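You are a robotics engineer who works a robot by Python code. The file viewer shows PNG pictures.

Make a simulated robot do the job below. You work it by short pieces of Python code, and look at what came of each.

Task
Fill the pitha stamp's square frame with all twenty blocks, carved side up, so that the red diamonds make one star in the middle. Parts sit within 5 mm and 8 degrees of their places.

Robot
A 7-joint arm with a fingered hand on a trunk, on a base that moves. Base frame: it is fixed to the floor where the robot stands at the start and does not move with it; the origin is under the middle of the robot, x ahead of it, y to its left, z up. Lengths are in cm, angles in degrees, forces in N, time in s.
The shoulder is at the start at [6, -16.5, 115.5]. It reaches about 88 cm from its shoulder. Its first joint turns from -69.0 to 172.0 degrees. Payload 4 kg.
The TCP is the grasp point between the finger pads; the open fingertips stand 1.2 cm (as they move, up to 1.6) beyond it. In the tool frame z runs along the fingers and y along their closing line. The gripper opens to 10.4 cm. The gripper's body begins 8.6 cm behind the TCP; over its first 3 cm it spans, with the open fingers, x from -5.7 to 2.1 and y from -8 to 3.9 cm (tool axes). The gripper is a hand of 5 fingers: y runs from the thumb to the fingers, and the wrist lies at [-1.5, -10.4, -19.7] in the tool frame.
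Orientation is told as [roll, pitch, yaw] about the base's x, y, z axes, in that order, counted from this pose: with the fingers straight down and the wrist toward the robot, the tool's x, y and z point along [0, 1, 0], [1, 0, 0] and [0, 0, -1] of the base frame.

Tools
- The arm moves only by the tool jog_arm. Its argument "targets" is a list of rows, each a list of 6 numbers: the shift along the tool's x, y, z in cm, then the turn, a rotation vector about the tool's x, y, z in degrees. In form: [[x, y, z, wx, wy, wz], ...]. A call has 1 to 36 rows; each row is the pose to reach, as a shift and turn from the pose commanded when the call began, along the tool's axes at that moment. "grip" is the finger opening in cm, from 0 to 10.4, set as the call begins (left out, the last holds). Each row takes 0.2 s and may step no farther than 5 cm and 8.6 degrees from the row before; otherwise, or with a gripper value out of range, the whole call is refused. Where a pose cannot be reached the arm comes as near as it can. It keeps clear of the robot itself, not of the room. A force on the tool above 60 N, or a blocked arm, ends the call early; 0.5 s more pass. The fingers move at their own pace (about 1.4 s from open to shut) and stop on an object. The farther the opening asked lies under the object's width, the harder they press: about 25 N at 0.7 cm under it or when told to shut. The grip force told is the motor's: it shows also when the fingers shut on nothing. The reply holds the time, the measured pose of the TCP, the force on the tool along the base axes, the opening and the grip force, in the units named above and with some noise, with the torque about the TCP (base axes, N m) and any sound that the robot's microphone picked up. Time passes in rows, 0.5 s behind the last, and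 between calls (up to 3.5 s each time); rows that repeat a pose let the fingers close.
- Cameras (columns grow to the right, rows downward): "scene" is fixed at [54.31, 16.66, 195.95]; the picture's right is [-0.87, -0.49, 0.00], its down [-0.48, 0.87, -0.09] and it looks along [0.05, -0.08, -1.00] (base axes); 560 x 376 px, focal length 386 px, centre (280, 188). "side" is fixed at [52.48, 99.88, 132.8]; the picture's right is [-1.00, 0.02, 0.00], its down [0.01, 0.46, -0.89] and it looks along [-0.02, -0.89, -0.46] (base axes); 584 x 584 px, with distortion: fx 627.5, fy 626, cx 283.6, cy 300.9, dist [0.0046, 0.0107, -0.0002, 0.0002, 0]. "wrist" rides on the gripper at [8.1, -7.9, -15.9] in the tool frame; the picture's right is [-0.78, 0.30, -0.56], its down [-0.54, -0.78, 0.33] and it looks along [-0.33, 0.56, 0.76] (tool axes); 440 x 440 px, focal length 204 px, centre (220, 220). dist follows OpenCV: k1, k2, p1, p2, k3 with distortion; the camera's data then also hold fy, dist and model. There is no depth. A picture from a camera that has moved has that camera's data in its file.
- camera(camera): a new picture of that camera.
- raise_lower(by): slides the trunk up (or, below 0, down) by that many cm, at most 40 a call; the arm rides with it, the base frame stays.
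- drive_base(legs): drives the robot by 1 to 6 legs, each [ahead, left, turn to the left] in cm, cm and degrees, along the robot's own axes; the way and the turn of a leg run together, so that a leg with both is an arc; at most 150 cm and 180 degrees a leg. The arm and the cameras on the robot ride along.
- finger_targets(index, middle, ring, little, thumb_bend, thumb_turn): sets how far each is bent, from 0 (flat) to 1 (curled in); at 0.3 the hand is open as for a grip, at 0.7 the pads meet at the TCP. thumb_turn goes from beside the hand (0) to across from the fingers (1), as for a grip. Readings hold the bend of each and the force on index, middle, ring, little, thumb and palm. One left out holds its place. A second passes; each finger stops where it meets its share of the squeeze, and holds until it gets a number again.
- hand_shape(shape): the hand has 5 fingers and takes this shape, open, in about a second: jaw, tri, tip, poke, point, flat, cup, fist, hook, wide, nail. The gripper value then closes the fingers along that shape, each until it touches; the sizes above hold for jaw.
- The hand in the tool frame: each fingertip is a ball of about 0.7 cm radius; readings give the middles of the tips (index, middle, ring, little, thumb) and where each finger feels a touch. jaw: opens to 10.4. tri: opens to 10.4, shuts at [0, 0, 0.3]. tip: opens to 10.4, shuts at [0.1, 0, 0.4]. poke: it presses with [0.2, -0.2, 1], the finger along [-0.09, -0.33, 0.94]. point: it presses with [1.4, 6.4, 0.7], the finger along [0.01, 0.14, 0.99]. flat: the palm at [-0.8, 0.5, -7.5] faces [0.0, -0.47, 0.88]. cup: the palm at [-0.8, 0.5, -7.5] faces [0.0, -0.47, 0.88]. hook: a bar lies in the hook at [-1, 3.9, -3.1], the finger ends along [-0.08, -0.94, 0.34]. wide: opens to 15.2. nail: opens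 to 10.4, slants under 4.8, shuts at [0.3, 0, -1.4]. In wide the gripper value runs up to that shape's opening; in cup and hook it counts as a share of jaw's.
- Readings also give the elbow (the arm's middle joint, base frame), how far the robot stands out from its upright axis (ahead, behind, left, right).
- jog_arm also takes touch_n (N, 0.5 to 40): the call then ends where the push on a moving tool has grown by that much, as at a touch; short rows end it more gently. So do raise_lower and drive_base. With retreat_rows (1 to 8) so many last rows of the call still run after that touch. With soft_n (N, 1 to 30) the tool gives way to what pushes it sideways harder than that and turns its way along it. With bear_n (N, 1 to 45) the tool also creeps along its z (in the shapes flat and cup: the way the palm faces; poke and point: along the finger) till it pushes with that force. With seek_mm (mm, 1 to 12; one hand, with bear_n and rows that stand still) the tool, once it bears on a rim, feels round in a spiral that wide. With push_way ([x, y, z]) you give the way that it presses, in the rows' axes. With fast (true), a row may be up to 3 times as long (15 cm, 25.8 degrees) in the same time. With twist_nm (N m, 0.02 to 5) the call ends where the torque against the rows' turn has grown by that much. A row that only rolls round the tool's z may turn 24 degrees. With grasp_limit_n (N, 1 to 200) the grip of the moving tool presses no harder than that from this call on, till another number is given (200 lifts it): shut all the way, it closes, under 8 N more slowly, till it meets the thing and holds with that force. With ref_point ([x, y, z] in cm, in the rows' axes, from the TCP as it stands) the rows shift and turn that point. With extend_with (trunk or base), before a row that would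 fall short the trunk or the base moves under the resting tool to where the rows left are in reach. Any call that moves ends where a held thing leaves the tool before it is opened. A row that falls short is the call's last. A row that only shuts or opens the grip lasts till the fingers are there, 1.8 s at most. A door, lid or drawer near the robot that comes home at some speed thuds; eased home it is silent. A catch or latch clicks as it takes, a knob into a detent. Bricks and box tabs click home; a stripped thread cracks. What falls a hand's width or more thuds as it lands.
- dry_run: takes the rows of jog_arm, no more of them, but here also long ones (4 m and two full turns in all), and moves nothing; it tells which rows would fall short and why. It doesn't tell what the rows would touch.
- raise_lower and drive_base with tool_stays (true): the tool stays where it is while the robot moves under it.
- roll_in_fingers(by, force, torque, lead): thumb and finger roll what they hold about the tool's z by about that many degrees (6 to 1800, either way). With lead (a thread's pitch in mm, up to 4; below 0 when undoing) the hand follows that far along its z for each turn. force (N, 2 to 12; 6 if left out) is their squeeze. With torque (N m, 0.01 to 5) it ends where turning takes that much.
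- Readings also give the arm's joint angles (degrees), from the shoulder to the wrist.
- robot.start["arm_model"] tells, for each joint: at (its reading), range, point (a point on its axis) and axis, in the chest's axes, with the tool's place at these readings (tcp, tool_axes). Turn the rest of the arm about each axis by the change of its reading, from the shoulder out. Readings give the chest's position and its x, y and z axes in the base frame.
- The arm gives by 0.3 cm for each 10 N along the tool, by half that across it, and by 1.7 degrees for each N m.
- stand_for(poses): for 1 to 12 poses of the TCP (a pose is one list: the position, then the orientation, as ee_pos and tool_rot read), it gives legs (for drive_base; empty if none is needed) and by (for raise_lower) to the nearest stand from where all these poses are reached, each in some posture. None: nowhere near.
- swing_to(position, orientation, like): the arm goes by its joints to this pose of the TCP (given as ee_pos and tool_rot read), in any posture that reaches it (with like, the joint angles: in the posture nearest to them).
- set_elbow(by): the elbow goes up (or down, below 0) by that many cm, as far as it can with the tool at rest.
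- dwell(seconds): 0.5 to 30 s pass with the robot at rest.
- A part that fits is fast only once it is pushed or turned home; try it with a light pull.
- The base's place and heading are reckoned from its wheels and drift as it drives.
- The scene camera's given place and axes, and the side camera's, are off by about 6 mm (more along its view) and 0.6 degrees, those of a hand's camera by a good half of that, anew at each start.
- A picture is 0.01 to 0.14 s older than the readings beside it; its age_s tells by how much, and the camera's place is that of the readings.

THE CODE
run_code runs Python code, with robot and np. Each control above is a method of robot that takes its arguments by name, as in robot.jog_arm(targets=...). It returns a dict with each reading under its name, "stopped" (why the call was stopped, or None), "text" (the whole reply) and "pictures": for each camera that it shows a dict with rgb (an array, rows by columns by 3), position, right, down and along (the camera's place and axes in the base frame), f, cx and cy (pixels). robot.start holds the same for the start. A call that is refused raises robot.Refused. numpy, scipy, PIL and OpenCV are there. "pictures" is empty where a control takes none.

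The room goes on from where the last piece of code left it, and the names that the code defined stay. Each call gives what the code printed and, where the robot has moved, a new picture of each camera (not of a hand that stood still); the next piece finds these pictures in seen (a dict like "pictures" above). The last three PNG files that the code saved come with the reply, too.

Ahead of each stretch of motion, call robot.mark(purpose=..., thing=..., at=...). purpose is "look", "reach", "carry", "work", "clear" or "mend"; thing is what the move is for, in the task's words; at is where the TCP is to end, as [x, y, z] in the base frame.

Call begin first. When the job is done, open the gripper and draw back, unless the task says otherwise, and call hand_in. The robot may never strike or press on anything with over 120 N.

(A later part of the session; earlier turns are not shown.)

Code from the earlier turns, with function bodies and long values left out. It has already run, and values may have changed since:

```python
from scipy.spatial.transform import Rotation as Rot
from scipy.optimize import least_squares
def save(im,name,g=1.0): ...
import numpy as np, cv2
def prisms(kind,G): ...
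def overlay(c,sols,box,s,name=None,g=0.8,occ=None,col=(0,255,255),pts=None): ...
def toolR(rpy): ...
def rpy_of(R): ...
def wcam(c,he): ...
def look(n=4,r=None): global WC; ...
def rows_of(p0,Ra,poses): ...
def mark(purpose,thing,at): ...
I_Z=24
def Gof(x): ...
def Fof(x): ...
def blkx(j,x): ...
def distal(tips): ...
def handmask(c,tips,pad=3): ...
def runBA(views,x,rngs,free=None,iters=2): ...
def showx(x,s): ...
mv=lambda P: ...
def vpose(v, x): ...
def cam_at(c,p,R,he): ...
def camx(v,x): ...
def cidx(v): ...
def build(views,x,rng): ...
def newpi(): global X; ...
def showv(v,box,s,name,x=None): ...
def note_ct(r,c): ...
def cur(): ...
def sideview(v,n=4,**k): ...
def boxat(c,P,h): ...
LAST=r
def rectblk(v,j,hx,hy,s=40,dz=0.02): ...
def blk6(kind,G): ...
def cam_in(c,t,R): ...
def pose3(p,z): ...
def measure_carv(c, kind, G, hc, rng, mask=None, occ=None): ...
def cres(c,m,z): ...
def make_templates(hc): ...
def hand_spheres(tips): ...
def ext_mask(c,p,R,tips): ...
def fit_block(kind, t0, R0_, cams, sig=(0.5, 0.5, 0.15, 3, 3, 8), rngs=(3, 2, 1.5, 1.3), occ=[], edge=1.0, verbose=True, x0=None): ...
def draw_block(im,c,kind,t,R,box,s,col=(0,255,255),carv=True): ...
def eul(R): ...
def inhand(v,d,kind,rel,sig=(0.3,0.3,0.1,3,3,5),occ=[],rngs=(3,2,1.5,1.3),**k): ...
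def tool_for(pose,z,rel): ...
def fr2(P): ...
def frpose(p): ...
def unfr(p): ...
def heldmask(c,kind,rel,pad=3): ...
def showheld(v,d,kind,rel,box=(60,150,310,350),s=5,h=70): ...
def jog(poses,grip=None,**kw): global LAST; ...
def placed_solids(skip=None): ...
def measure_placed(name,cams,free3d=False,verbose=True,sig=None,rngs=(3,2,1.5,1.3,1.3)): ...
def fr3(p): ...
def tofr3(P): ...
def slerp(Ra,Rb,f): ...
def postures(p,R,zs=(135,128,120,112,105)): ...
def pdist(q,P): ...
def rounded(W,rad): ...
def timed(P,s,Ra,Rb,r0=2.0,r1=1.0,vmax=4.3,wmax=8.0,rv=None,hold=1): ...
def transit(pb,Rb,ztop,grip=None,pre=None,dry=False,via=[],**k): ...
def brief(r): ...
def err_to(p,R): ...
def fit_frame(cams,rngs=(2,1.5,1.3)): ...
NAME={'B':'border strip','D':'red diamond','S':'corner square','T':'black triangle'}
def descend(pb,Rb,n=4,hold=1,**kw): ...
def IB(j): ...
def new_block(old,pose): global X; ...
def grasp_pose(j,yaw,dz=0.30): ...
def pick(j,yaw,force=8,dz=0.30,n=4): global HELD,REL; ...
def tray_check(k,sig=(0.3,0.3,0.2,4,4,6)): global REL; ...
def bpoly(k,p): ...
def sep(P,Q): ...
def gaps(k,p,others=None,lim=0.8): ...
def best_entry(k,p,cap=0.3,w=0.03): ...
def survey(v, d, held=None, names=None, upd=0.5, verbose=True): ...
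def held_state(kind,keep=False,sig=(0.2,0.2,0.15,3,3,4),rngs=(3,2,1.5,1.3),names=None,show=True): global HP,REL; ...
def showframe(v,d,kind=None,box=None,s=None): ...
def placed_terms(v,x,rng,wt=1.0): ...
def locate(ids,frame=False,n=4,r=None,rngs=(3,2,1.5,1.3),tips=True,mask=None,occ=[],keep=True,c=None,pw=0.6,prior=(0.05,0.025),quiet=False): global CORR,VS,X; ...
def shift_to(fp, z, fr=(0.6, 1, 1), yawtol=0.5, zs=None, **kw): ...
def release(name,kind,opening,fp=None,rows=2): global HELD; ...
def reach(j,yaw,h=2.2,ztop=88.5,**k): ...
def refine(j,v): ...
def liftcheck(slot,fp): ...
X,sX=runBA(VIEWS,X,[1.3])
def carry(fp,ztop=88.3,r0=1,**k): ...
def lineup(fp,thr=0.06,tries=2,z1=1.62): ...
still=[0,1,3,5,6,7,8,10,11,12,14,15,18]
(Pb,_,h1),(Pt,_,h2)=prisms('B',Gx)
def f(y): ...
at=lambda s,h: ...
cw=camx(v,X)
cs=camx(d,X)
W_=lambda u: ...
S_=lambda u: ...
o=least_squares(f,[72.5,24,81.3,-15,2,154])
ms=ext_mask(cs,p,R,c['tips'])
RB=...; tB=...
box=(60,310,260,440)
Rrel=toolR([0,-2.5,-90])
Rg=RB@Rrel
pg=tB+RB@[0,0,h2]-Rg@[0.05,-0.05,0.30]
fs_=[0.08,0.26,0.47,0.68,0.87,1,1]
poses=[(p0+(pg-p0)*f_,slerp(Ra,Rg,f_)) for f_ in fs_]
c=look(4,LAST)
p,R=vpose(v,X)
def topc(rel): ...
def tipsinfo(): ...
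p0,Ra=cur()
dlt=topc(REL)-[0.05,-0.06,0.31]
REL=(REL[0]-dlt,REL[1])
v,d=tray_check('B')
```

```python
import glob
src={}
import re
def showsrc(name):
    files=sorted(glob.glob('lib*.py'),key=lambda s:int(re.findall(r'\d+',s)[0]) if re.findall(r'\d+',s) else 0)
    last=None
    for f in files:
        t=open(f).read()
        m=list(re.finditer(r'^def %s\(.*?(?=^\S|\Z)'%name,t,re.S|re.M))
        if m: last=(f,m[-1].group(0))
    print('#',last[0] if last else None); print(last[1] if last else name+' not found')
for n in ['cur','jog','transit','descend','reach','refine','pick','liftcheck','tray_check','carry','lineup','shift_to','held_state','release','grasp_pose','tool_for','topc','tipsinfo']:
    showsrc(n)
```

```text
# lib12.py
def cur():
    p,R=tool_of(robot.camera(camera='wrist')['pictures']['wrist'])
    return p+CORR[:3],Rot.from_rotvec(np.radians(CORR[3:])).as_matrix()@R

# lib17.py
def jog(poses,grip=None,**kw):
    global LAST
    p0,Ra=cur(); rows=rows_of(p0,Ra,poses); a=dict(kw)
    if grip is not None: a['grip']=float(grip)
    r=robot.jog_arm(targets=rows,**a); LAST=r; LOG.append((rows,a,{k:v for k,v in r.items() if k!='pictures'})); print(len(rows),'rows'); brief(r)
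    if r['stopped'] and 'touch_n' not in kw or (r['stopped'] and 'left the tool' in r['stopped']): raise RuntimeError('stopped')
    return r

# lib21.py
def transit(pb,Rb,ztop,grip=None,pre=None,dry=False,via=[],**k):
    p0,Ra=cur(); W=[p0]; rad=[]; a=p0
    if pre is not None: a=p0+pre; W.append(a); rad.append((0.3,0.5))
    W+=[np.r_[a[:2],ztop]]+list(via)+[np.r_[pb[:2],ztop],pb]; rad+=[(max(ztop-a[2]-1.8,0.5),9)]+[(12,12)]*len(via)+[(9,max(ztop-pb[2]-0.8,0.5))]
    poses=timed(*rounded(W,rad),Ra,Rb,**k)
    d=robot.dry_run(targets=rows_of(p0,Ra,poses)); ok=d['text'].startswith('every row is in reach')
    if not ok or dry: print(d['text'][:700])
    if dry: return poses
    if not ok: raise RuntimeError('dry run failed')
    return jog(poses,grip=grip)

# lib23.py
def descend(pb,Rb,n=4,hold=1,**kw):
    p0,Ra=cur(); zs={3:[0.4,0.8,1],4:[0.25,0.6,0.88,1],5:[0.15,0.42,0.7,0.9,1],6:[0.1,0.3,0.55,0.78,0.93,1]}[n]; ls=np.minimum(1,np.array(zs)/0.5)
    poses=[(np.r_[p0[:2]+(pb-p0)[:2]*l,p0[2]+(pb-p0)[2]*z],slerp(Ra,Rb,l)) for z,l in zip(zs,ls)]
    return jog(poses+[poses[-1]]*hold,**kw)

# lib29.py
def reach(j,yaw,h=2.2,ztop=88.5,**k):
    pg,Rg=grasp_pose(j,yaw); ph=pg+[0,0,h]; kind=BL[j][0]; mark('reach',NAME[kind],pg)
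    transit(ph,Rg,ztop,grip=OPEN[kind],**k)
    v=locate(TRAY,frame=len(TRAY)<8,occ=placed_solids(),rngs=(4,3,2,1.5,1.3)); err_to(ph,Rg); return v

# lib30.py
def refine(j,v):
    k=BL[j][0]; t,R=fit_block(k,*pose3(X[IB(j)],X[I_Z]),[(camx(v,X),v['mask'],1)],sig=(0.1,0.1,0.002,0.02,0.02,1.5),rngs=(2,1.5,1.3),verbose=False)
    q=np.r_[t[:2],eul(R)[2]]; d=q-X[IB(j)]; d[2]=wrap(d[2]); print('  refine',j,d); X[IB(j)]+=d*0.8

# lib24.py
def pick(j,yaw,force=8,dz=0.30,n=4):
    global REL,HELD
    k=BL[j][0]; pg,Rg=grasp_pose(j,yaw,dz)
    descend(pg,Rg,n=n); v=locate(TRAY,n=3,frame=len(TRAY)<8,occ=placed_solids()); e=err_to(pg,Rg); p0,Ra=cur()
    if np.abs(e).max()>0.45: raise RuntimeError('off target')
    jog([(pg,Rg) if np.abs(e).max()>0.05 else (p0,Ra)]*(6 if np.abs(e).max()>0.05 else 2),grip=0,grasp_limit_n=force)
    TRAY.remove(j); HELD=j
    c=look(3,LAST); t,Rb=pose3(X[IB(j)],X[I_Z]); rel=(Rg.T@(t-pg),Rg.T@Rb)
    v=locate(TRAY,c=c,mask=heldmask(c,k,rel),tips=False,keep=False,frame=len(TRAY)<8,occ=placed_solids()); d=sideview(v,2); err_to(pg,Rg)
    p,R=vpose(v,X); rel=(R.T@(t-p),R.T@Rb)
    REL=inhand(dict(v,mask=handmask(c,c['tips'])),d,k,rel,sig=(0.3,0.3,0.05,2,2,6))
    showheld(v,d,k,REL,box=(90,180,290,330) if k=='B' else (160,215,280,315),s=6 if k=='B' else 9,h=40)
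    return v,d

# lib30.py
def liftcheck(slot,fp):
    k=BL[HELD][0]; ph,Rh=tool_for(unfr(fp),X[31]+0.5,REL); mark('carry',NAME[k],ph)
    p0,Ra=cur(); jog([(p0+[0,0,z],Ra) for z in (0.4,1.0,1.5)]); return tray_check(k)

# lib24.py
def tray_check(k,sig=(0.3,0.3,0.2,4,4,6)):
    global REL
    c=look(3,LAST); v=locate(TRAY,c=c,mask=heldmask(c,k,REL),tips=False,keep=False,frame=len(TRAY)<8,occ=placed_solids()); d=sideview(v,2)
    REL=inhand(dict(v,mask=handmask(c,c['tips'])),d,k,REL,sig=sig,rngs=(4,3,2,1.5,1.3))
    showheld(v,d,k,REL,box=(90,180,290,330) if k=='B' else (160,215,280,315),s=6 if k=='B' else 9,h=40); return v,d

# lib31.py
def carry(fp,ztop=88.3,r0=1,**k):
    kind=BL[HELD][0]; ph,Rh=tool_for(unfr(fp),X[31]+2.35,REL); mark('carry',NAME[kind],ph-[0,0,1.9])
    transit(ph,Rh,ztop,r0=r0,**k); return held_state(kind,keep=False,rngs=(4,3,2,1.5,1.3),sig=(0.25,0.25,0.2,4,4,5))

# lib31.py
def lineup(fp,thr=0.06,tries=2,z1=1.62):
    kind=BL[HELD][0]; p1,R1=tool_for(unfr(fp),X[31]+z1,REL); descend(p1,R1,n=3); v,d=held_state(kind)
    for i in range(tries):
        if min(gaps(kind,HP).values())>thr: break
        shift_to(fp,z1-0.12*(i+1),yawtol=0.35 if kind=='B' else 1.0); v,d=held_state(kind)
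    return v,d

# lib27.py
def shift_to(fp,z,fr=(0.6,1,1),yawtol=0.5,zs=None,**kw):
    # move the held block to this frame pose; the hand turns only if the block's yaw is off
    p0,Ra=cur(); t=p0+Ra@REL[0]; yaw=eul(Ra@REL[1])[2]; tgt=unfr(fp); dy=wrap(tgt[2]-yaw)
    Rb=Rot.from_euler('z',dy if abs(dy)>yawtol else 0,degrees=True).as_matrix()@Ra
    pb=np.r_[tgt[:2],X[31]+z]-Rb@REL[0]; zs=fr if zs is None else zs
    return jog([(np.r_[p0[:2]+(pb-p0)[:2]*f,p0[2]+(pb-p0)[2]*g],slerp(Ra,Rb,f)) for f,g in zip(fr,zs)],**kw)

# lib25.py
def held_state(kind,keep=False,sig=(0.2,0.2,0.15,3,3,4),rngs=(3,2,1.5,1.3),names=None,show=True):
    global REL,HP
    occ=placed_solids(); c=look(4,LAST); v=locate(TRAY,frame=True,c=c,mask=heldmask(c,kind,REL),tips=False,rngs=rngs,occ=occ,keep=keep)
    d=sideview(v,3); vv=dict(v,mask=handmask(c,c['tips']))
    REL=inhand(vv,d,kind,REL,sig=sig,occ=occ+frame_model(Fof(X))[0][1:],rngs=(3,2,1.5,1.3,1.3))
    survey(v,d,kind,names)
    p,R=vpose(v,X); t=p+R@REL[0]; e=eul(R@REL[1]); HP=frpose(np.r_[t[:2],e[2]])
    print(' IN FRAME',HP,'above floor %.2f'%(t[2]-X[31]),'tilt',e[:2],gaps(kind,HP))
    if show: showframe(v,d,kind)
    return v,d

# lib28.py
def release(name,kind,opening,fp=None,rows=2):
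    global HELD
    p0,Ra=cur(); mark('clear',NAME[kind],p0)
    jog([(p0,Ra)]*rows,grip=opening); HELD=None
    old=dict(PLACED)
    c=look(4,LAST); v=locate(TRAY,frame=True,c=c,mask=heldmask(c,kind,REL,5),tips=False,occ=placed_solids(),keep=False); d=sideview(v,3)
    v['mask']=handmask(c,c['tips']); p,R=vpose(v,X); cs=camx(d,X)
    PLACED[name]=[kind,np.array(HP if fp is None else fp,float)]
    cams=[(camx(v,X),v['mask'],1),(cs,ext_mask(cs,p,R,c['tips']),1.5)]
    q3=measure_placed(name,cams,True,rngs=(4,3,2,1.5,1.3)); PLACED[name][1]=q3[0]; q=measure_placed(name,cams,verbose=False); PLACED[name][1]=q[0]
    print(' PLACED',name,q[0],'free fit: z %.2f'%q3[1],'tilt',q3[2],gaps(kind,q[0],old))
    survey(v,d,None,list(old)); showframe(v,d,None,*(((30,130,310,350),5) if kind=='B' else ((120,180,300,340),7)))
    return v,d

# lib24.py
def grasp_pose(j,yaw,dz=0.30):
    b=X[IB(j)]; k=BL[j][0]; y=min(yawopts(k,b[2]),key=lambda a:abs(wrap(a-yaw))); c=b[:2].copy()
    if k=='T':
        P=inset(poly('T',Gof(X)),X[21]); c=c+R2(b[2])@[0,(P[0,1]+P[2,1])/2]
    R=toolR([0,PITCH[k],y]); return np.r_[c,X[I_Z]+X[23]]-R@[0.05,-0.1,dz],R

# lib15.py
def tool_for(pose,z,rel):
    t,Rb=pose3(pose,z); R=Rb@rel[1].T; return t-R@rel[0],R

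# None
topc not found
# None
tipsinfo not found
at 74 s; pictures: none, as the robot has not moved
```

```python
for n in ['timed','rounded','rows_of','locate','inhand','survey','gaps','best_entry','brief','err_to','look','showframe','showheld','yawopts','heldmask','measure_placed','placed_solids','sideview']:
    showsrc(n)
p0,Ra=cur(); print(p0,rpy_of(Ra)); print(REL[0],eul(Ra@REL[1]),p0+Ra@REL[0]); print(topc(REL)); print(LAST['text'])
```

```text
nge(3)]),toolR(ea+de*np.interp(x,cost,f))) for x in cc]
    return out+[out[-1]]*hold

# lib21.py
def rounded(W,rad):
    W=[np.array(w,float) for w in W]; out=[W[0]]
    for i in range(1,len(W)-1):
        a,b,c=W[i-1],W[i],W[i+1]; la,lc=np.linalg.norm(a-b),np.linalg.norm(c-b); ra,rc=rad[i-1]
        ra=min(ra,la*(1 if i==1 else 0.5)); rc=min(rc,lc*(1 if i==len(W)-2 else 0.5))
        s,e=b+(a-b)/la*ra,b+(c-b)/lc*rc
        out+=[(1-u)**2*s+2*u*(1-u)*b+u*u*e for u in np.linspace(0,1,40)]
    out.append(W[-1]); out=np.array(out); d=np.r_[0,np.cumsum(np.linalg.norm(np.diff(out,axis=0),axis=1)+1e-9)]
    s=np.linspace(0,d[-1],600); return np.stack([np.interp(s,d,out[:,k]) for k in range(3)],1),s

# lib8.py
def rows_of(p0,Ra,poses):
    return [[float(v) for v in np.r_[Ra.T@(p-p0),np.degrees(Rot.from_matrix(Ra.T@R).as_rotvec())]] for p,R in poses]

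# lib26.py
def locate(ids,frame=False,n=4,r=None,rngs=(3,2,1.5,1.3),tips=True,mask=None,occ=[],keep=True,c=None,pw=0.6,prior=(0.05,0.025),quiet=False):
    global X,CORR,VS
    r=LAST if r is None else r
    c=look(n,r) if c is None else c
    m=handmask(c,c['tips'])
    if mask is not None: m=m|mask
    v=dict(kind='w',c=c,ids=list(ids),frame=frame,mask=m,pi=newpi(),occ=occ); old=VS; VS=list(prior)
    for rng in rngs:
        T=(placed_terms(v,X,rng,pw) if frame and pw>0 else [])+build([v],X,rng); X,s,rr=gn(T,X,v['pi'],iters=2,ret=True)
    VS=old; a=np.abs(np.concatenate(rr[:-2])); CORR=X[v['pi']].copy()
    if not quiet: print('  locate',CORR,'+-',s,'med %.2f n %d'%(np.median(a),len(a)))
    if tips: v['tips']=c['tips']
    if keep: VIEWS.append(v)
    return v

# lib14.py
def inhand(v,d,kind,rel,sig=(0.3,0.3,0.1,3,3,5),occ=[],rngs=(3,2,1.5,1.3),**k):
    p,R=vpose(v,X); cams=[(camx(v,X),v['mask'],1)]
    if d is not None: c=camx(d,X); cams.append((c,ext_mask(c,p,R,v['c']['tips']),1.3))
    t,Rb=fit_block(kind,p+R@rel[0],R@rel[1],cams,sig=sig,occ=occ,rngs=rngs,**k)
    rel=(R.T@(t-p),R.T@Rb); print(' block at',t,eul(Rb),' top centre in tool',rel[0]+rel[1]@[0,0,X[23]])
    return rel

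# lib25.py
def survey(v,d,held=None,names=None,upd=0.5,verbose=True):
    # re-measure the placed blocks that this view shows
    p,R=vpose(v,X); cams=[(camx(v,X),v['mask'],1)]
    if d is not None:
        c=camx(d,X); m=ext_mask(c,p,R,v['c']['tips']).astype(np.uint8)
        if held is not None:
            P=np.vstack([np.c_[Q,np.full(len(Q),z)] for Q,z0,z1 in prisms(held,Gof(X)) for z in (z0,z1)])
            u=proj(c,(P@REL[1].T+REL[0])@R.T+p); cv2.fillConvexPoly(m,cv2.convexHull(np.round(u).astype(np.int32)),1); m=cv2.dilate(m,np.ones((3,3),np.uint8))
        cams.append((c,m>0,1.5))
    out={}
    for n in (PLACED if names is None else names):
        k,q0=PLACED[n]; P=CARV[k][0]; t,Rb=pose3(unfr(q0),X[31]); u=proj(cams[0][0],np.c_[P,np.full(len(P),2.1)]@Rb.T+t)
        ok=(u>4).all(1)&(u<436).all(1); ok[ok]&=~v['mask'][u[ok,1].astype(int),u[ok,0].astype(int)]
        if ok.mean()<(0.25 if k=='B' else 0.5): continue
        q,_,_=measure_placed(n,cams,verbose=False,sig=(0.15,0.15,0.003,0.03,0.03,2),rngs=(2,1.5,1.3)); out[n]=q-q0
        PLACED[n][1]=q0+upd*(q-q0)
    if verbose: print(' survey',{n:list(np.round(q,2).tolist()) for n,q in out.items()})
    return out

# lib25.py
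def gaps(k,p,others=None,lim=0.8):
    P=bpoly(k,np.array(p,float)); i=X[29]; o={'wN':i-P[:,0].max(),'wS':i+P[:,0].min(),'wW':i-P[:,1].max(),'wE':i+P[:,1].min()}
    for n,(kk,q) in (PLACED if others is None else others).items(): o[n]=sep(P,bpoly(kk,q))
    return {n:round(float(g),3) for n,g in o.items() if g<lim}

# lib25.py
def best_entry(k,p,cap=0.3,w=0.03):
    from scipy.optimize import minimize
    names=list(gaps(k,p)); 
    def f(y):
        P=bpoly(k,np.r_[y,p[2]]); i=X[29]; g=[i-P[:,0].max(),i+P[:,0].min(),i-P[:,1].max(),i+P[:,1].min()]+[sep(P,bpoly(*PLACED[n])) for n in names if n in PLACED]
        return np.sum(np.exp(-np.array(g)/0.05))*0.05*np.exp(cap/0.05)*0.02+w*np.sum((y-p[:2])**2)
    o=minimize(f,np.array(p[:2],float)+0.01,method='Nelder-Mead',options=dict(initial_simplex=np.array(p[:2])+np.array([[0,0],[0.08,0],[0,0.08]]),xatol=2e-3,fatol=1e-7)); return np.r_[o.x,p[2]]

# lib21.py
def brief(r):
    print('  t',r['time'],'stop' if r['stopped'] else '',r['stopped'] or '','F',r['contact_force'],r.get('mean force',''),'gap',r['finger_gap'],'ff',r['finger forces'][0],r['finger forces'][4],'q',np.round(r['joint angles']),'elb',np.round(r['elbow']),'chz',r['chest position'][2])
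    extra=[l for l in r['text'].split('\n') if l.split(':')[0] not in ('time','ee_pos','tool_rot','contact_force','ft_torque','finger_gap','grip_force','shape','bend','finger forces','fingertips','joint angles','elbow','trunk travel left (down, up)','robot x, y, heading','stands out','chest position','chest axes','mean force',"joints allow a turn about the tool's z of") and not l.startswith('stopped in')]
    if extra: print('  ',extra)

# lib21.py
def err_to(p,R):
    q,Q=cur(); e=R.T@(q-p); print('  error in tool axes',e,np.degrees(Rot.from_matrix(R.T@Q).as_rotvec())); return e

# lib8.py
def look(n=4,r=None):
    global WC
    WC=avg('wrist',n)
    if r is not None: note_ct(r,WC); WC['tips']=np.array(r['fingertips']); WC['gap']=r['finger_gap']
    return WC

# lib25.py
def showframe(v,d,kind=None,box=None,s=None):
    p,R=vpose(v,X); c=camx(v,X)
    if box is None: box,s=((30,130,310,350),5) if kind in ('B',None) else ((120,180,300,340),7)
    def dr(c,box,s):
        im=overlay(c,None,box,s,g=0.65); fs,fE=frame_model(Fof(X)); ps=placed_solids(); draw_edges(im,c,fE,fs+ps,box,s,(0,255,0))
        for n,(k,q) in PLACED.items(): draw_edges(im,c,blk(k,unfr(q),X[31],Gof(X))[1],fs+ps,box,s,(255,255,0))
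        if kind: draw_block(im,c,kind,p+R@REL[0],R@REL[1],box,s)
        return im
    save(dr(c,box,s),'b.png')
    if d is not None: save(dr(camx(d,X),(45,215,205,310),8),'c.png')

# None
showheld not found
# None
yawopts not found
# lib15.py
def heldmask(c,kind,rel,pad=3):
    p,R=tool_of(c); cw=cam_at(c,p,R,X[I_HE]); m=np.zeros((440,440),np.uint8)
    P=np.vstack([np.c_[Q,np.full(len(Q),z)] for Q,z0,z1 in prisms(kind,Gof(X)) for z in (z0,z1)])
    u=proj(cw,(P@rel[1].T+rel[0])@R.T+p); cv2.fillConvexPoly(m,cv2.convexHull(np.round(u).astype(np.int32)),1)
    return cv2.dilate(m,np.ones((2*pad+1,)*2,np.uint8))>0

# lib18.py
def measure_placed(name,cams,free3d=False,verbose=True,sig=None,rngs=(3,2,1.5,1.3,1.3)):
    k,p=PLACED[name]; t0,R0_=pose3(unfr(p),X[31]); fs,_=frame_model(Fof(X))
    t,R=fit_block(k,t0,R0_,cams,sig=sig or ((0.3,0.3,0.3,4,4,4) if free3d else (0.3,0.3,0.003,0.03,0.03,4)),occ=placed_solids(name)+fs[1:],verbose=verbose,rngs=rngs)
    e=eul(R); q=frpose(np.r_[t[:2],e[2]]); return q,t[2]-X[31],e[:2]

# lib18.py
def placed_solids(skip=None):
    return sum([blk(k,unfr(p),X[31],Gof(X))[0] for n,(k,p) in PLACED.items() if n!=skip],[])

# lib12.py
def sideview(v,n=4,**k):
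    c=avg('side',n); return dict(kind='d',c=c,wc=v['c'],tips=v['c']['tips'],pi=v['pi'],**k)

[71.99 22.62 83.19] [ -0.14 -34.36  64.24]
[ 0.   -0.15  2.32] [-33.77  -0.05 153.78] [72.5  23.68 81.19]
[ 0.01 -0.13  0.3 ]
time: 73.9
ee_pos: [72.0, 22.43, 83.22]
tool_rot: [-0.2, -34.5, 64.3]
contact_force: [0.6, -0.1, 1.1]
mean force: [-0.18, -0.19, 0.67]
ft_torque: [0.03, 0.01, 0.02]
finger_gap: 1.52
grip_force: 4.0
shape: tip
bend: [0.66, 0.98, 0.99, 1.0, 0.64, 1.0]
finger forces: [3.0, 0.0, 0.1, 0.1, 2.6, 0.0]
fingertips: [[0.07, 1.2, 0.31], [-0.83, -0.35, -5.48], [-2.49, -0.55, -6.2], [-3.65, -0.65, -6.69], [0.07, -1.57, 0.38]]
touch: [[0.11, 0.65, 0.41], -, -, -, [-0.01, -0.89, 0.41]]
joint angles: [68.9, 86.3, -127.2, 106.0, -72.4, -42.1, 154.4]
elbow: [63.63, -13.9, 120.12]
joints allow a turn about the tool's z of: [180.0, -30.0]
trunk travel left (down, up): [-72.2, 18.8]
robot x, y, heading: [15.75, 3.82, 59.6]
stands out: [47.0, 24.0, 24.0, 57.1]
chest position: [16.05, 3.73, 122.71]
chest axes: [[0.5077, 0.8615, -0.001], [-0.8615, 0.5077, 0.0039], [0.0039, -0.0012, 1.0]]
at 74 s; pictures: none, as the robot has not moved
```

```python
p0,Ra=cur(); Rb=toolR([0,-2.5,rpy_of(Ra)[2]-4])
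zs=[0.4,1.0,1.6,2.1,2.5,2.7]; fs=[0,0.12,0.35,0.6,0.83,1]
poses=[(p0+[0,0,z],slerp(Ra,Rb,f)) for z,f in zip(zs,fs)]
for p,R in poses:
    P=np.vstack([np.c_[Q,np.full(len(Q),z)] for Q,z0,z1 in prisms('B',Gof(X)) for z in (z0,z1)])
    W=(P@REL[1].T+REL[0])@R.T+p; print(W[:,2].min()-X[I_Z])
d=robot.dry_run(targets=rows_of(p0,Ra,poses)); print(d['text'][:400])
if d['text'].startswith('every row is in reach'):
    e=best_entry('B',[8.4,0,90]); ph,Rh=tool_for(unfr(e),X[31]+0.5,REL); mark('carry',NAME['B'],ph)
    jog(poses); v,d=tray_check('B'); print(LAST['fingertips'],LAST['touch'])
```

```text
0.30631831465818493
0.8843541826777397
1.4862354972317462
2.053675033037891
2.5747777590900256
2.8841427846771097
every row is in reach
fingertips at the last pose, as now bent (base frame): [[72.6, 23.7, 85.7], [72.5, 21.7, 91.3], [73.8, 20.6, 92.1], [74.7, 19.9, 92.6], [71.3, 21.2, 85.5]]
6 rows
  t 75.9   F [-0.4, 0.5, -0.3]  gap 1.52 ff 2.6 2.5 q [  73.   90. -106.  112.   42.  -28.   51.] elb [ 63. -15. 122.] chz 122.71
   ['touch: [[0.11, 0.58, 0.33], -, -, -, [-0.03, -0.94, 0.27]]']
  locate [ 0.11 -0.05 -0.    0.02  0.03 -0.05] +- [0.   0.   0.   0.01 0.01 0.01] med 0.68 n 1640
 fit B [-0.04  0.05 -0.   -0.83 -0.39  1.68] +- [0.   0.   0.   0.13 0.05 0.04] [(227, 0.49), (234, 0.42), (161, 0.39), (103, 0.24)]
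 block at [71.91 22.5  83.57] [ -2.5   -0.24 151.41]  top centre in tool [-0.03 -0.18  0.31]
[[0.07, 1.2, 0.31], [-0.74, -0.41, -5.52], [-2.49, -0.55, -6.2], [-3.65, -0.65, -6.69], [0.07, -1.57, 0.38]] [[0.11, 0.58, 0.33], None, None, None, [-0.03, -0.94, 0.27]]
at 76 s; pictures: scene, wrist, side, b.png, c.png
```

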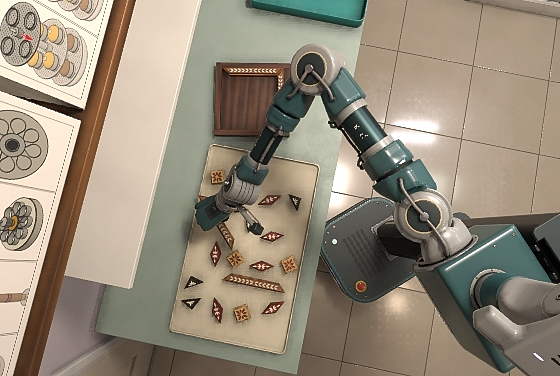

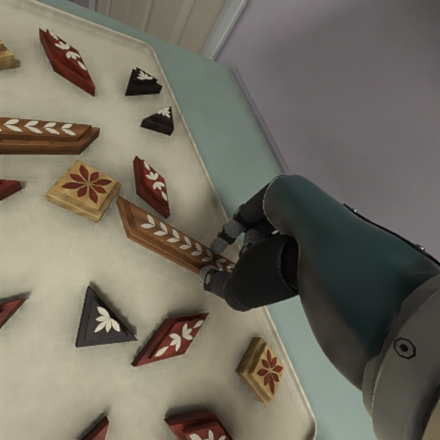

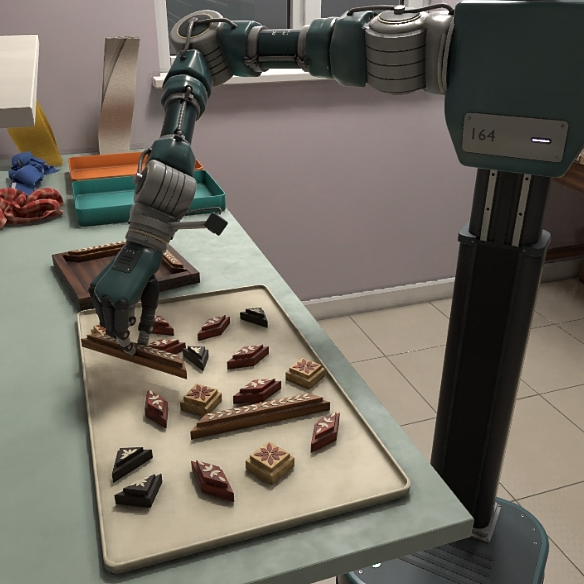

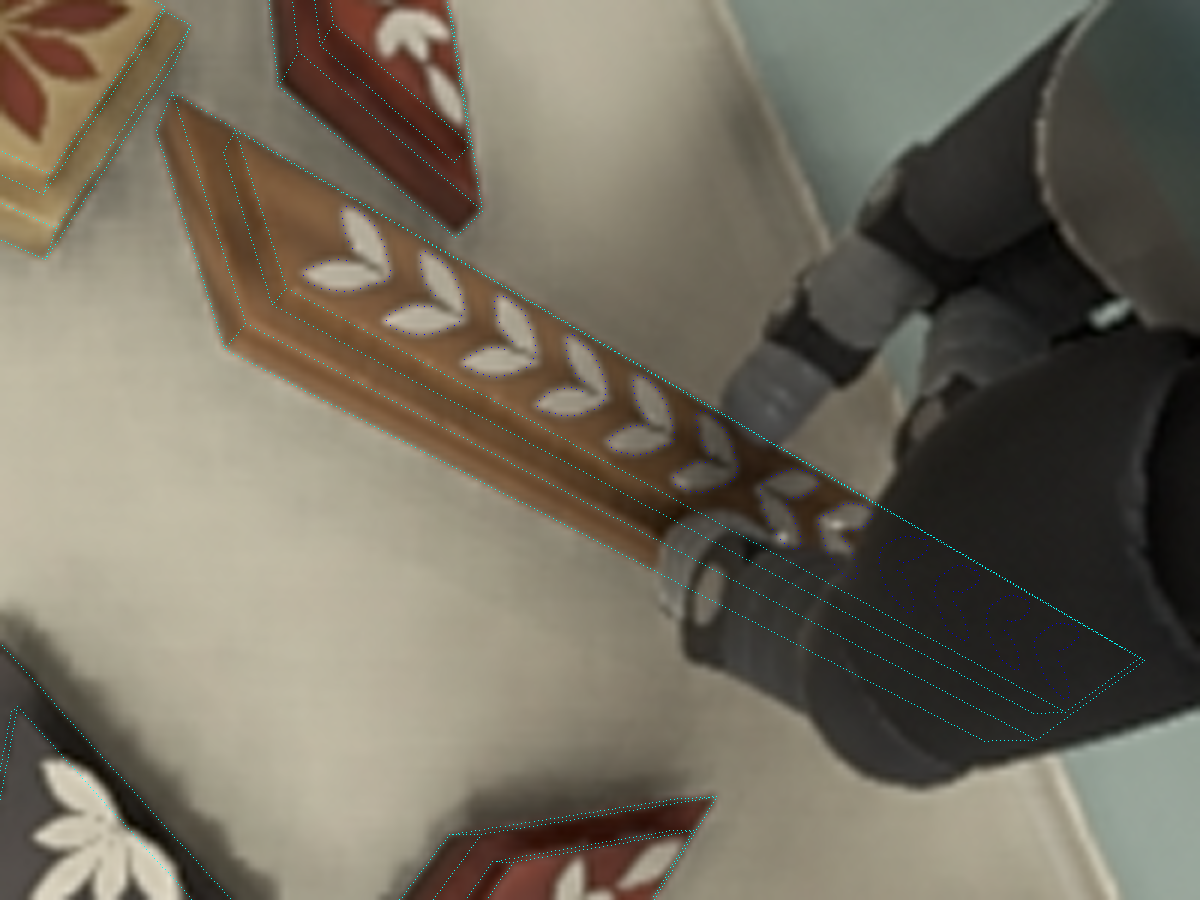

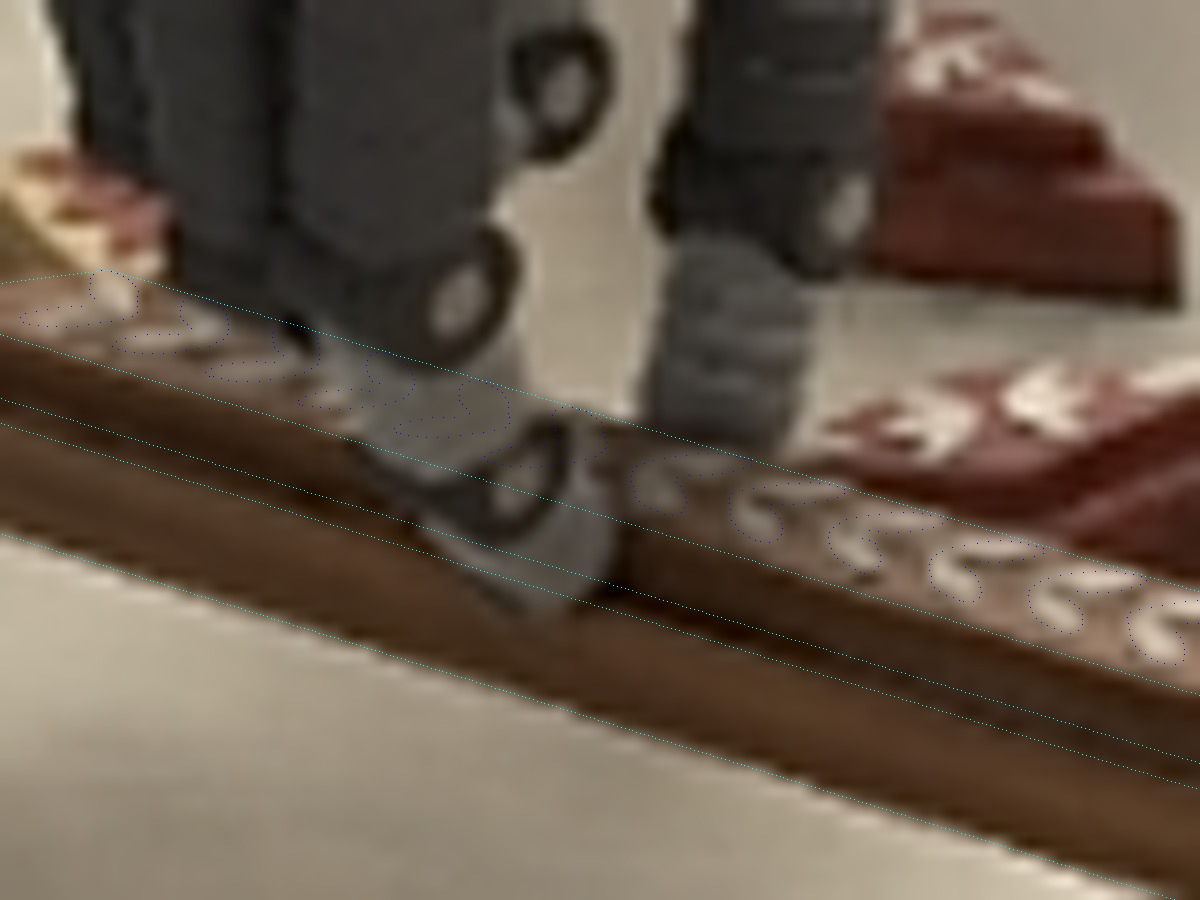

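```python
eBN=best_entry('B',[8.4,0,90]); print(eBN,gaps('B',eBN))
v,d=carry(eBN,ztop=87.4,vmax=3.2); print(LAST['fingertips'],LAST['touch'])
```

```text
[ 8.29  0.02 90.  ] {'wN': 0.183, 'wW': 0.156, 'wE': 0.196, 'BE': 0.167}
16 rows
  t 80.0   F [-0.4, 0.4, -0.7]  gap 1.48 ff 2.9 3.0 q [  72.  111. -113.   81.  112.  -15.  -10.] elb [ 56. -25. 125.] chz 122.59
   ['touch: [[0.09, 0.63, 0.2], -, -, -, [0.01, -0.94, 0.32]]']
  locate [ 0.08 -0.04 -0.02 -0.03  0.01  0.07] +- [0.   0.   0.   0.02 0.02 0.02] med 0.20 n 620
 fit B [ 0.02 -0.02  0.02  0.48 -0.76 -0.89] +- [0.   0.01 0.01 0.15 0.14 0.06] [(216, 0.39), (232, 0.38), (52, 0.46), (59, 0.26)]
 block at [ 88.98 -10.55  83.66] [  0.13  -0.68 117.42]  top centre in tool [-0.01 -0.16  0.29]
 survey {'BE': [-0.01, 0.01, -0.12]}
 IN FRAME [ 8.38 -0.21 89.09] above floor 2.39 tilt [ 0.13 -0.68] {'wN': -0.063, 'wW': 0.4, 'wE': -0.047, 'BE': -0.034}
[[0.07, 1.2, 0.31], [-0.74, -0.41, -5.52], [-2.49, -0.55, -6.2], [-3.65, -0.65, -6.69], [-0.02, -1.52, 0.25]] [[0.09, 0.63, 0.2], None, None, None, [0.01, -0.94, 0.32]]
at 80 s; pictures: scene, wrist, side, b.png, c.png
```

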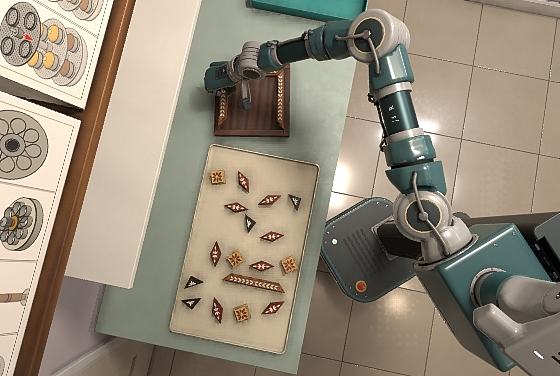

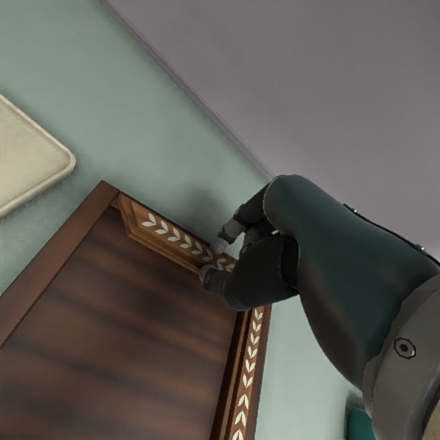

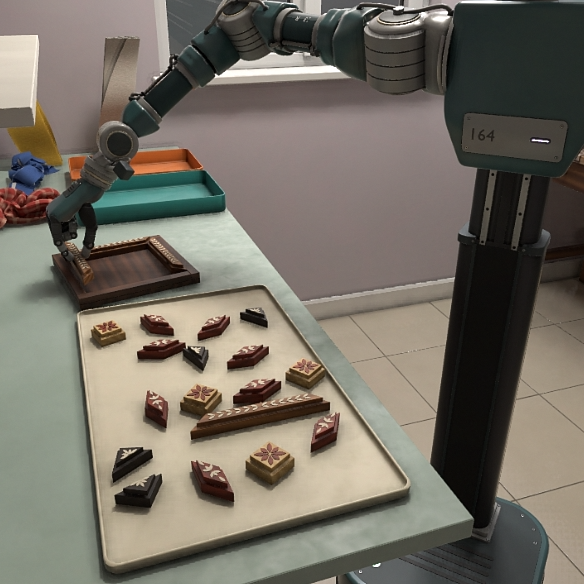

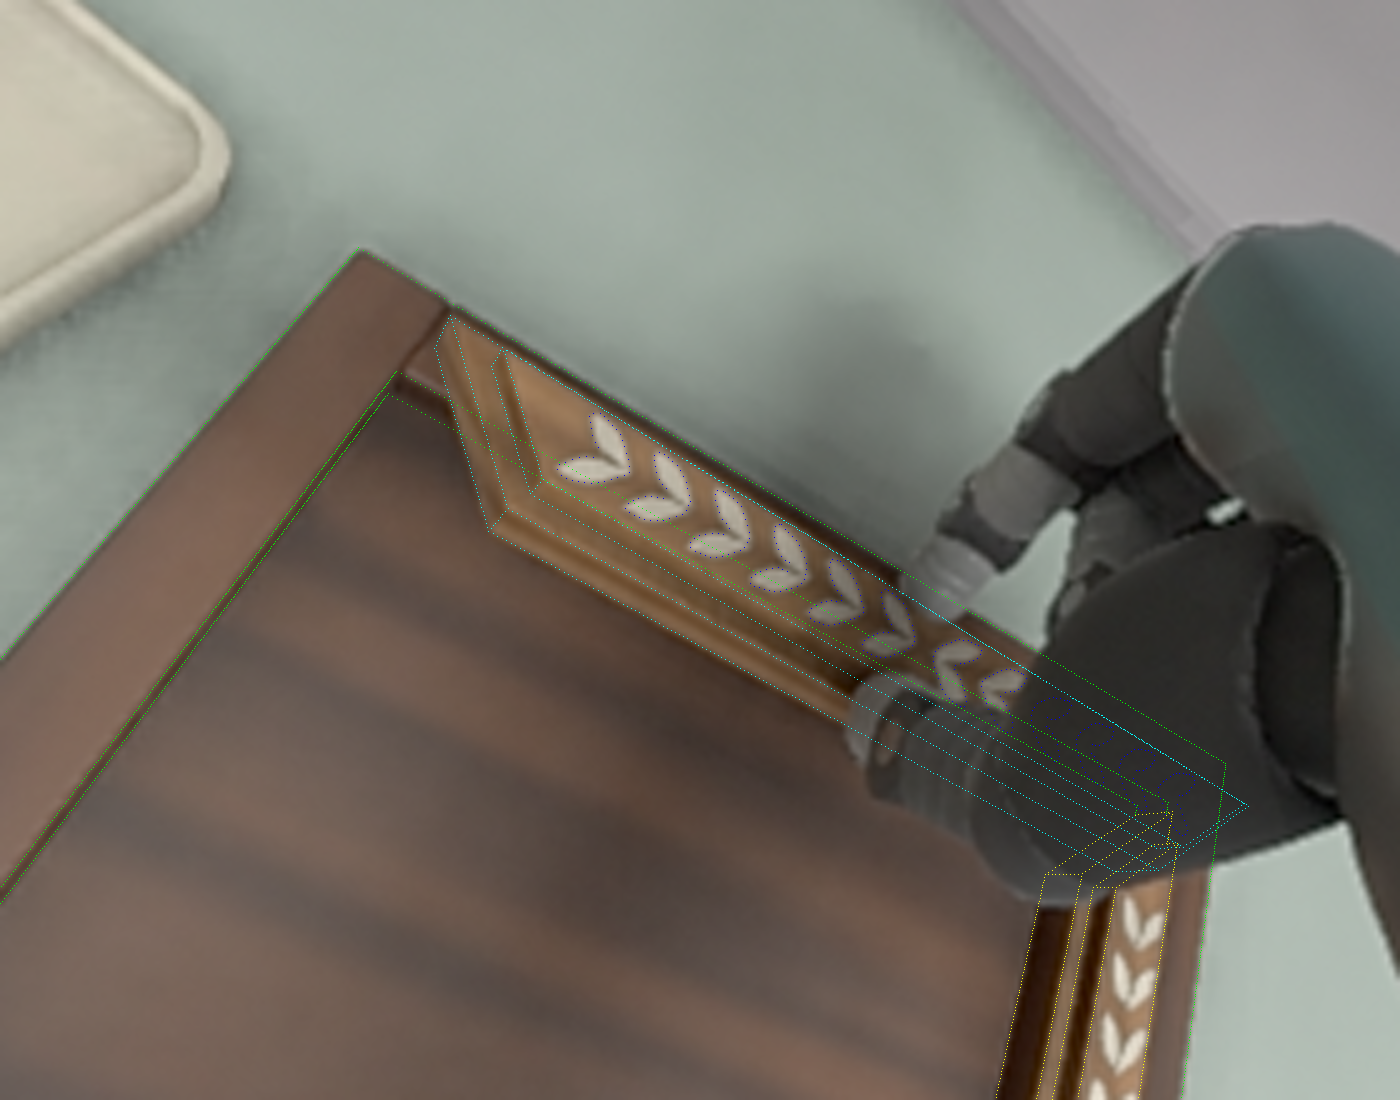

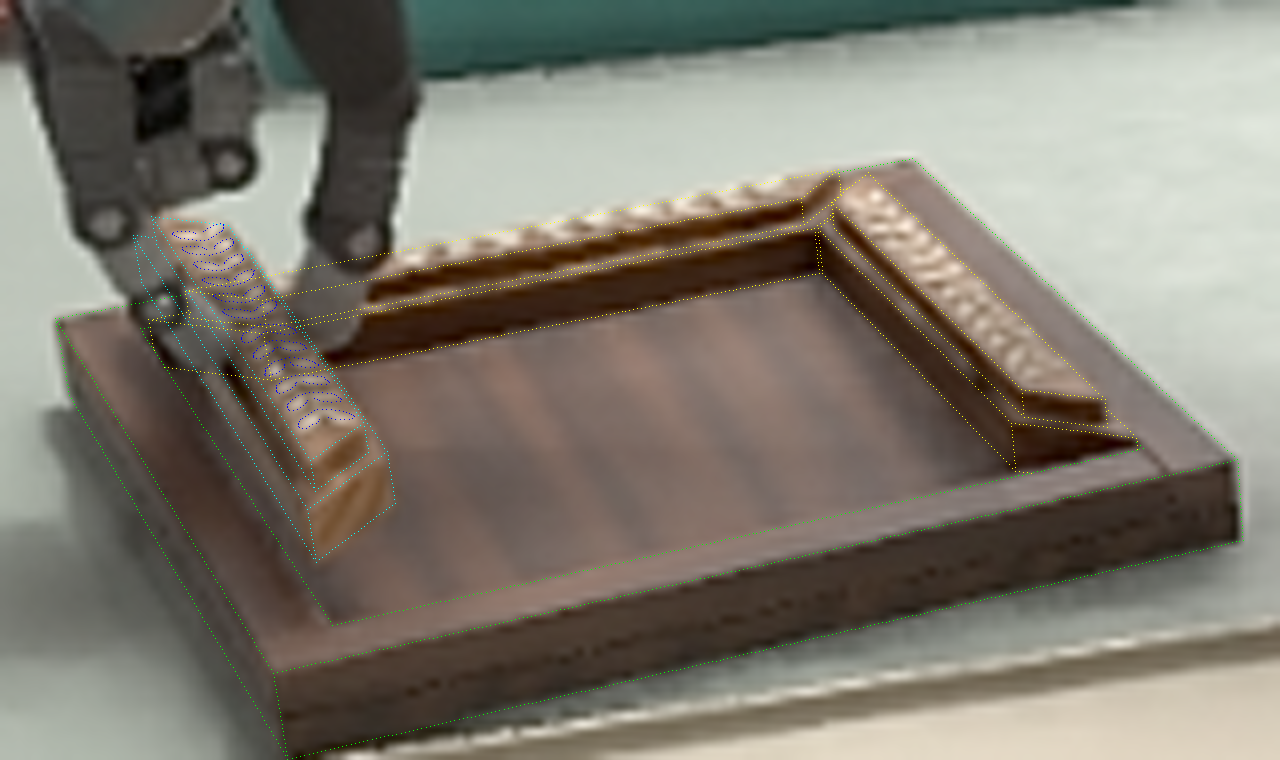

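```python
v,d=lineup(eBN); print(LAST['fingertips'],LAST['touch'])
```

```text
4 rows
  t 80.9   F [0.3, -0.5, -1.1]  gap 1.48 ff 2.9 2.8 q [  72.  110. -114.   81.  112.  -14.  -11.] elb [ 56. -24. 125.] chz 122.59
   ['touch: [[0.06, 0.76, 0.26], -, -, -, [0.02, -0.89, 0.3]]']
  locate [ 0.07  0.02 -0.04 -0.02 -0.    0.07] +- [0.   0.   0.   0.02 0.02 0.01] med 0.16 n 658
 fit B [-0.   -0.   -0.   -0.09  0.31  0.02] +- [0.   0.01 0.01 0.15 0.15 0.06] [(220, 0.33), (233, 0.36), (53, 0.34), (60, 0.23)]
 block at [ 88.73 -10.3   82.83] [  0.12   0.1  118.24]  top centre in tool [-0.01 -0.16  0.3 ]
 survey {'BE': [-0.01, 0.01, -0.03]}
 IN FRAME [ 8.28  0.14 89.91] above floor 1.56 tilt [0.12 0.1 ] {'wN': 0.179, 'wW': 0.037, 'wE': 0.315, 'BE': 0.242}
3 rows
  t 81.6   F [0.7, 0.6, -0.4]  gap 1.48 ff 2.9 2.9 q [  73.  110. -115.   81.  113.  -14.  -11.] elb [ 56. -24. 125.] chz 122.59
   ['touch: [[0.16, 0.72, 0.31], -, -, -, [0.0, -0.92, 0.28]]']
  locate [-0.04 -0.05 -0.   -0.06  0.02  0.09] +- [0.   0.   0.   0.02 0.02 0.01] med 0.18 n 661
 fit B [-0.   -0.01 -0.01  0.08 -0.15 -0.06] +- [0.   0.01 0.01 0.15 0.14 0.06] [(220, 0.37), (233, 0.41), (53, 0.43), (59, 0.36)]
 block at [ 88.81 -10.36  82.69] [  0.12  -0.12 118.22]  top centre in tool [-0.02 -0.15  0.31]
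 survey {'BE': [-0.02, 0.01, -0.12]}
 IN FRAME [ 8.32  0.04 89.88] above floor 1.42 tilt [ 0.12 -0.12] {'wN': 0.134, 'wW': 0.137, 'wE': 0.214, 'BE': 0.205}
[[0.07, 1.2, 0.31], [-0.74, -0.41, -5.52], [-2.49, -0.55, -6.2], [-3.65, -0.65, -6.69], [-0.02, -1.52, 0.25]] [[0.16, 0.72, 0.31], None, None, None, [0.0, -0.92, 0.28]]
at 82 s; pictures: scene, wrist, side, b.png, c.png
```

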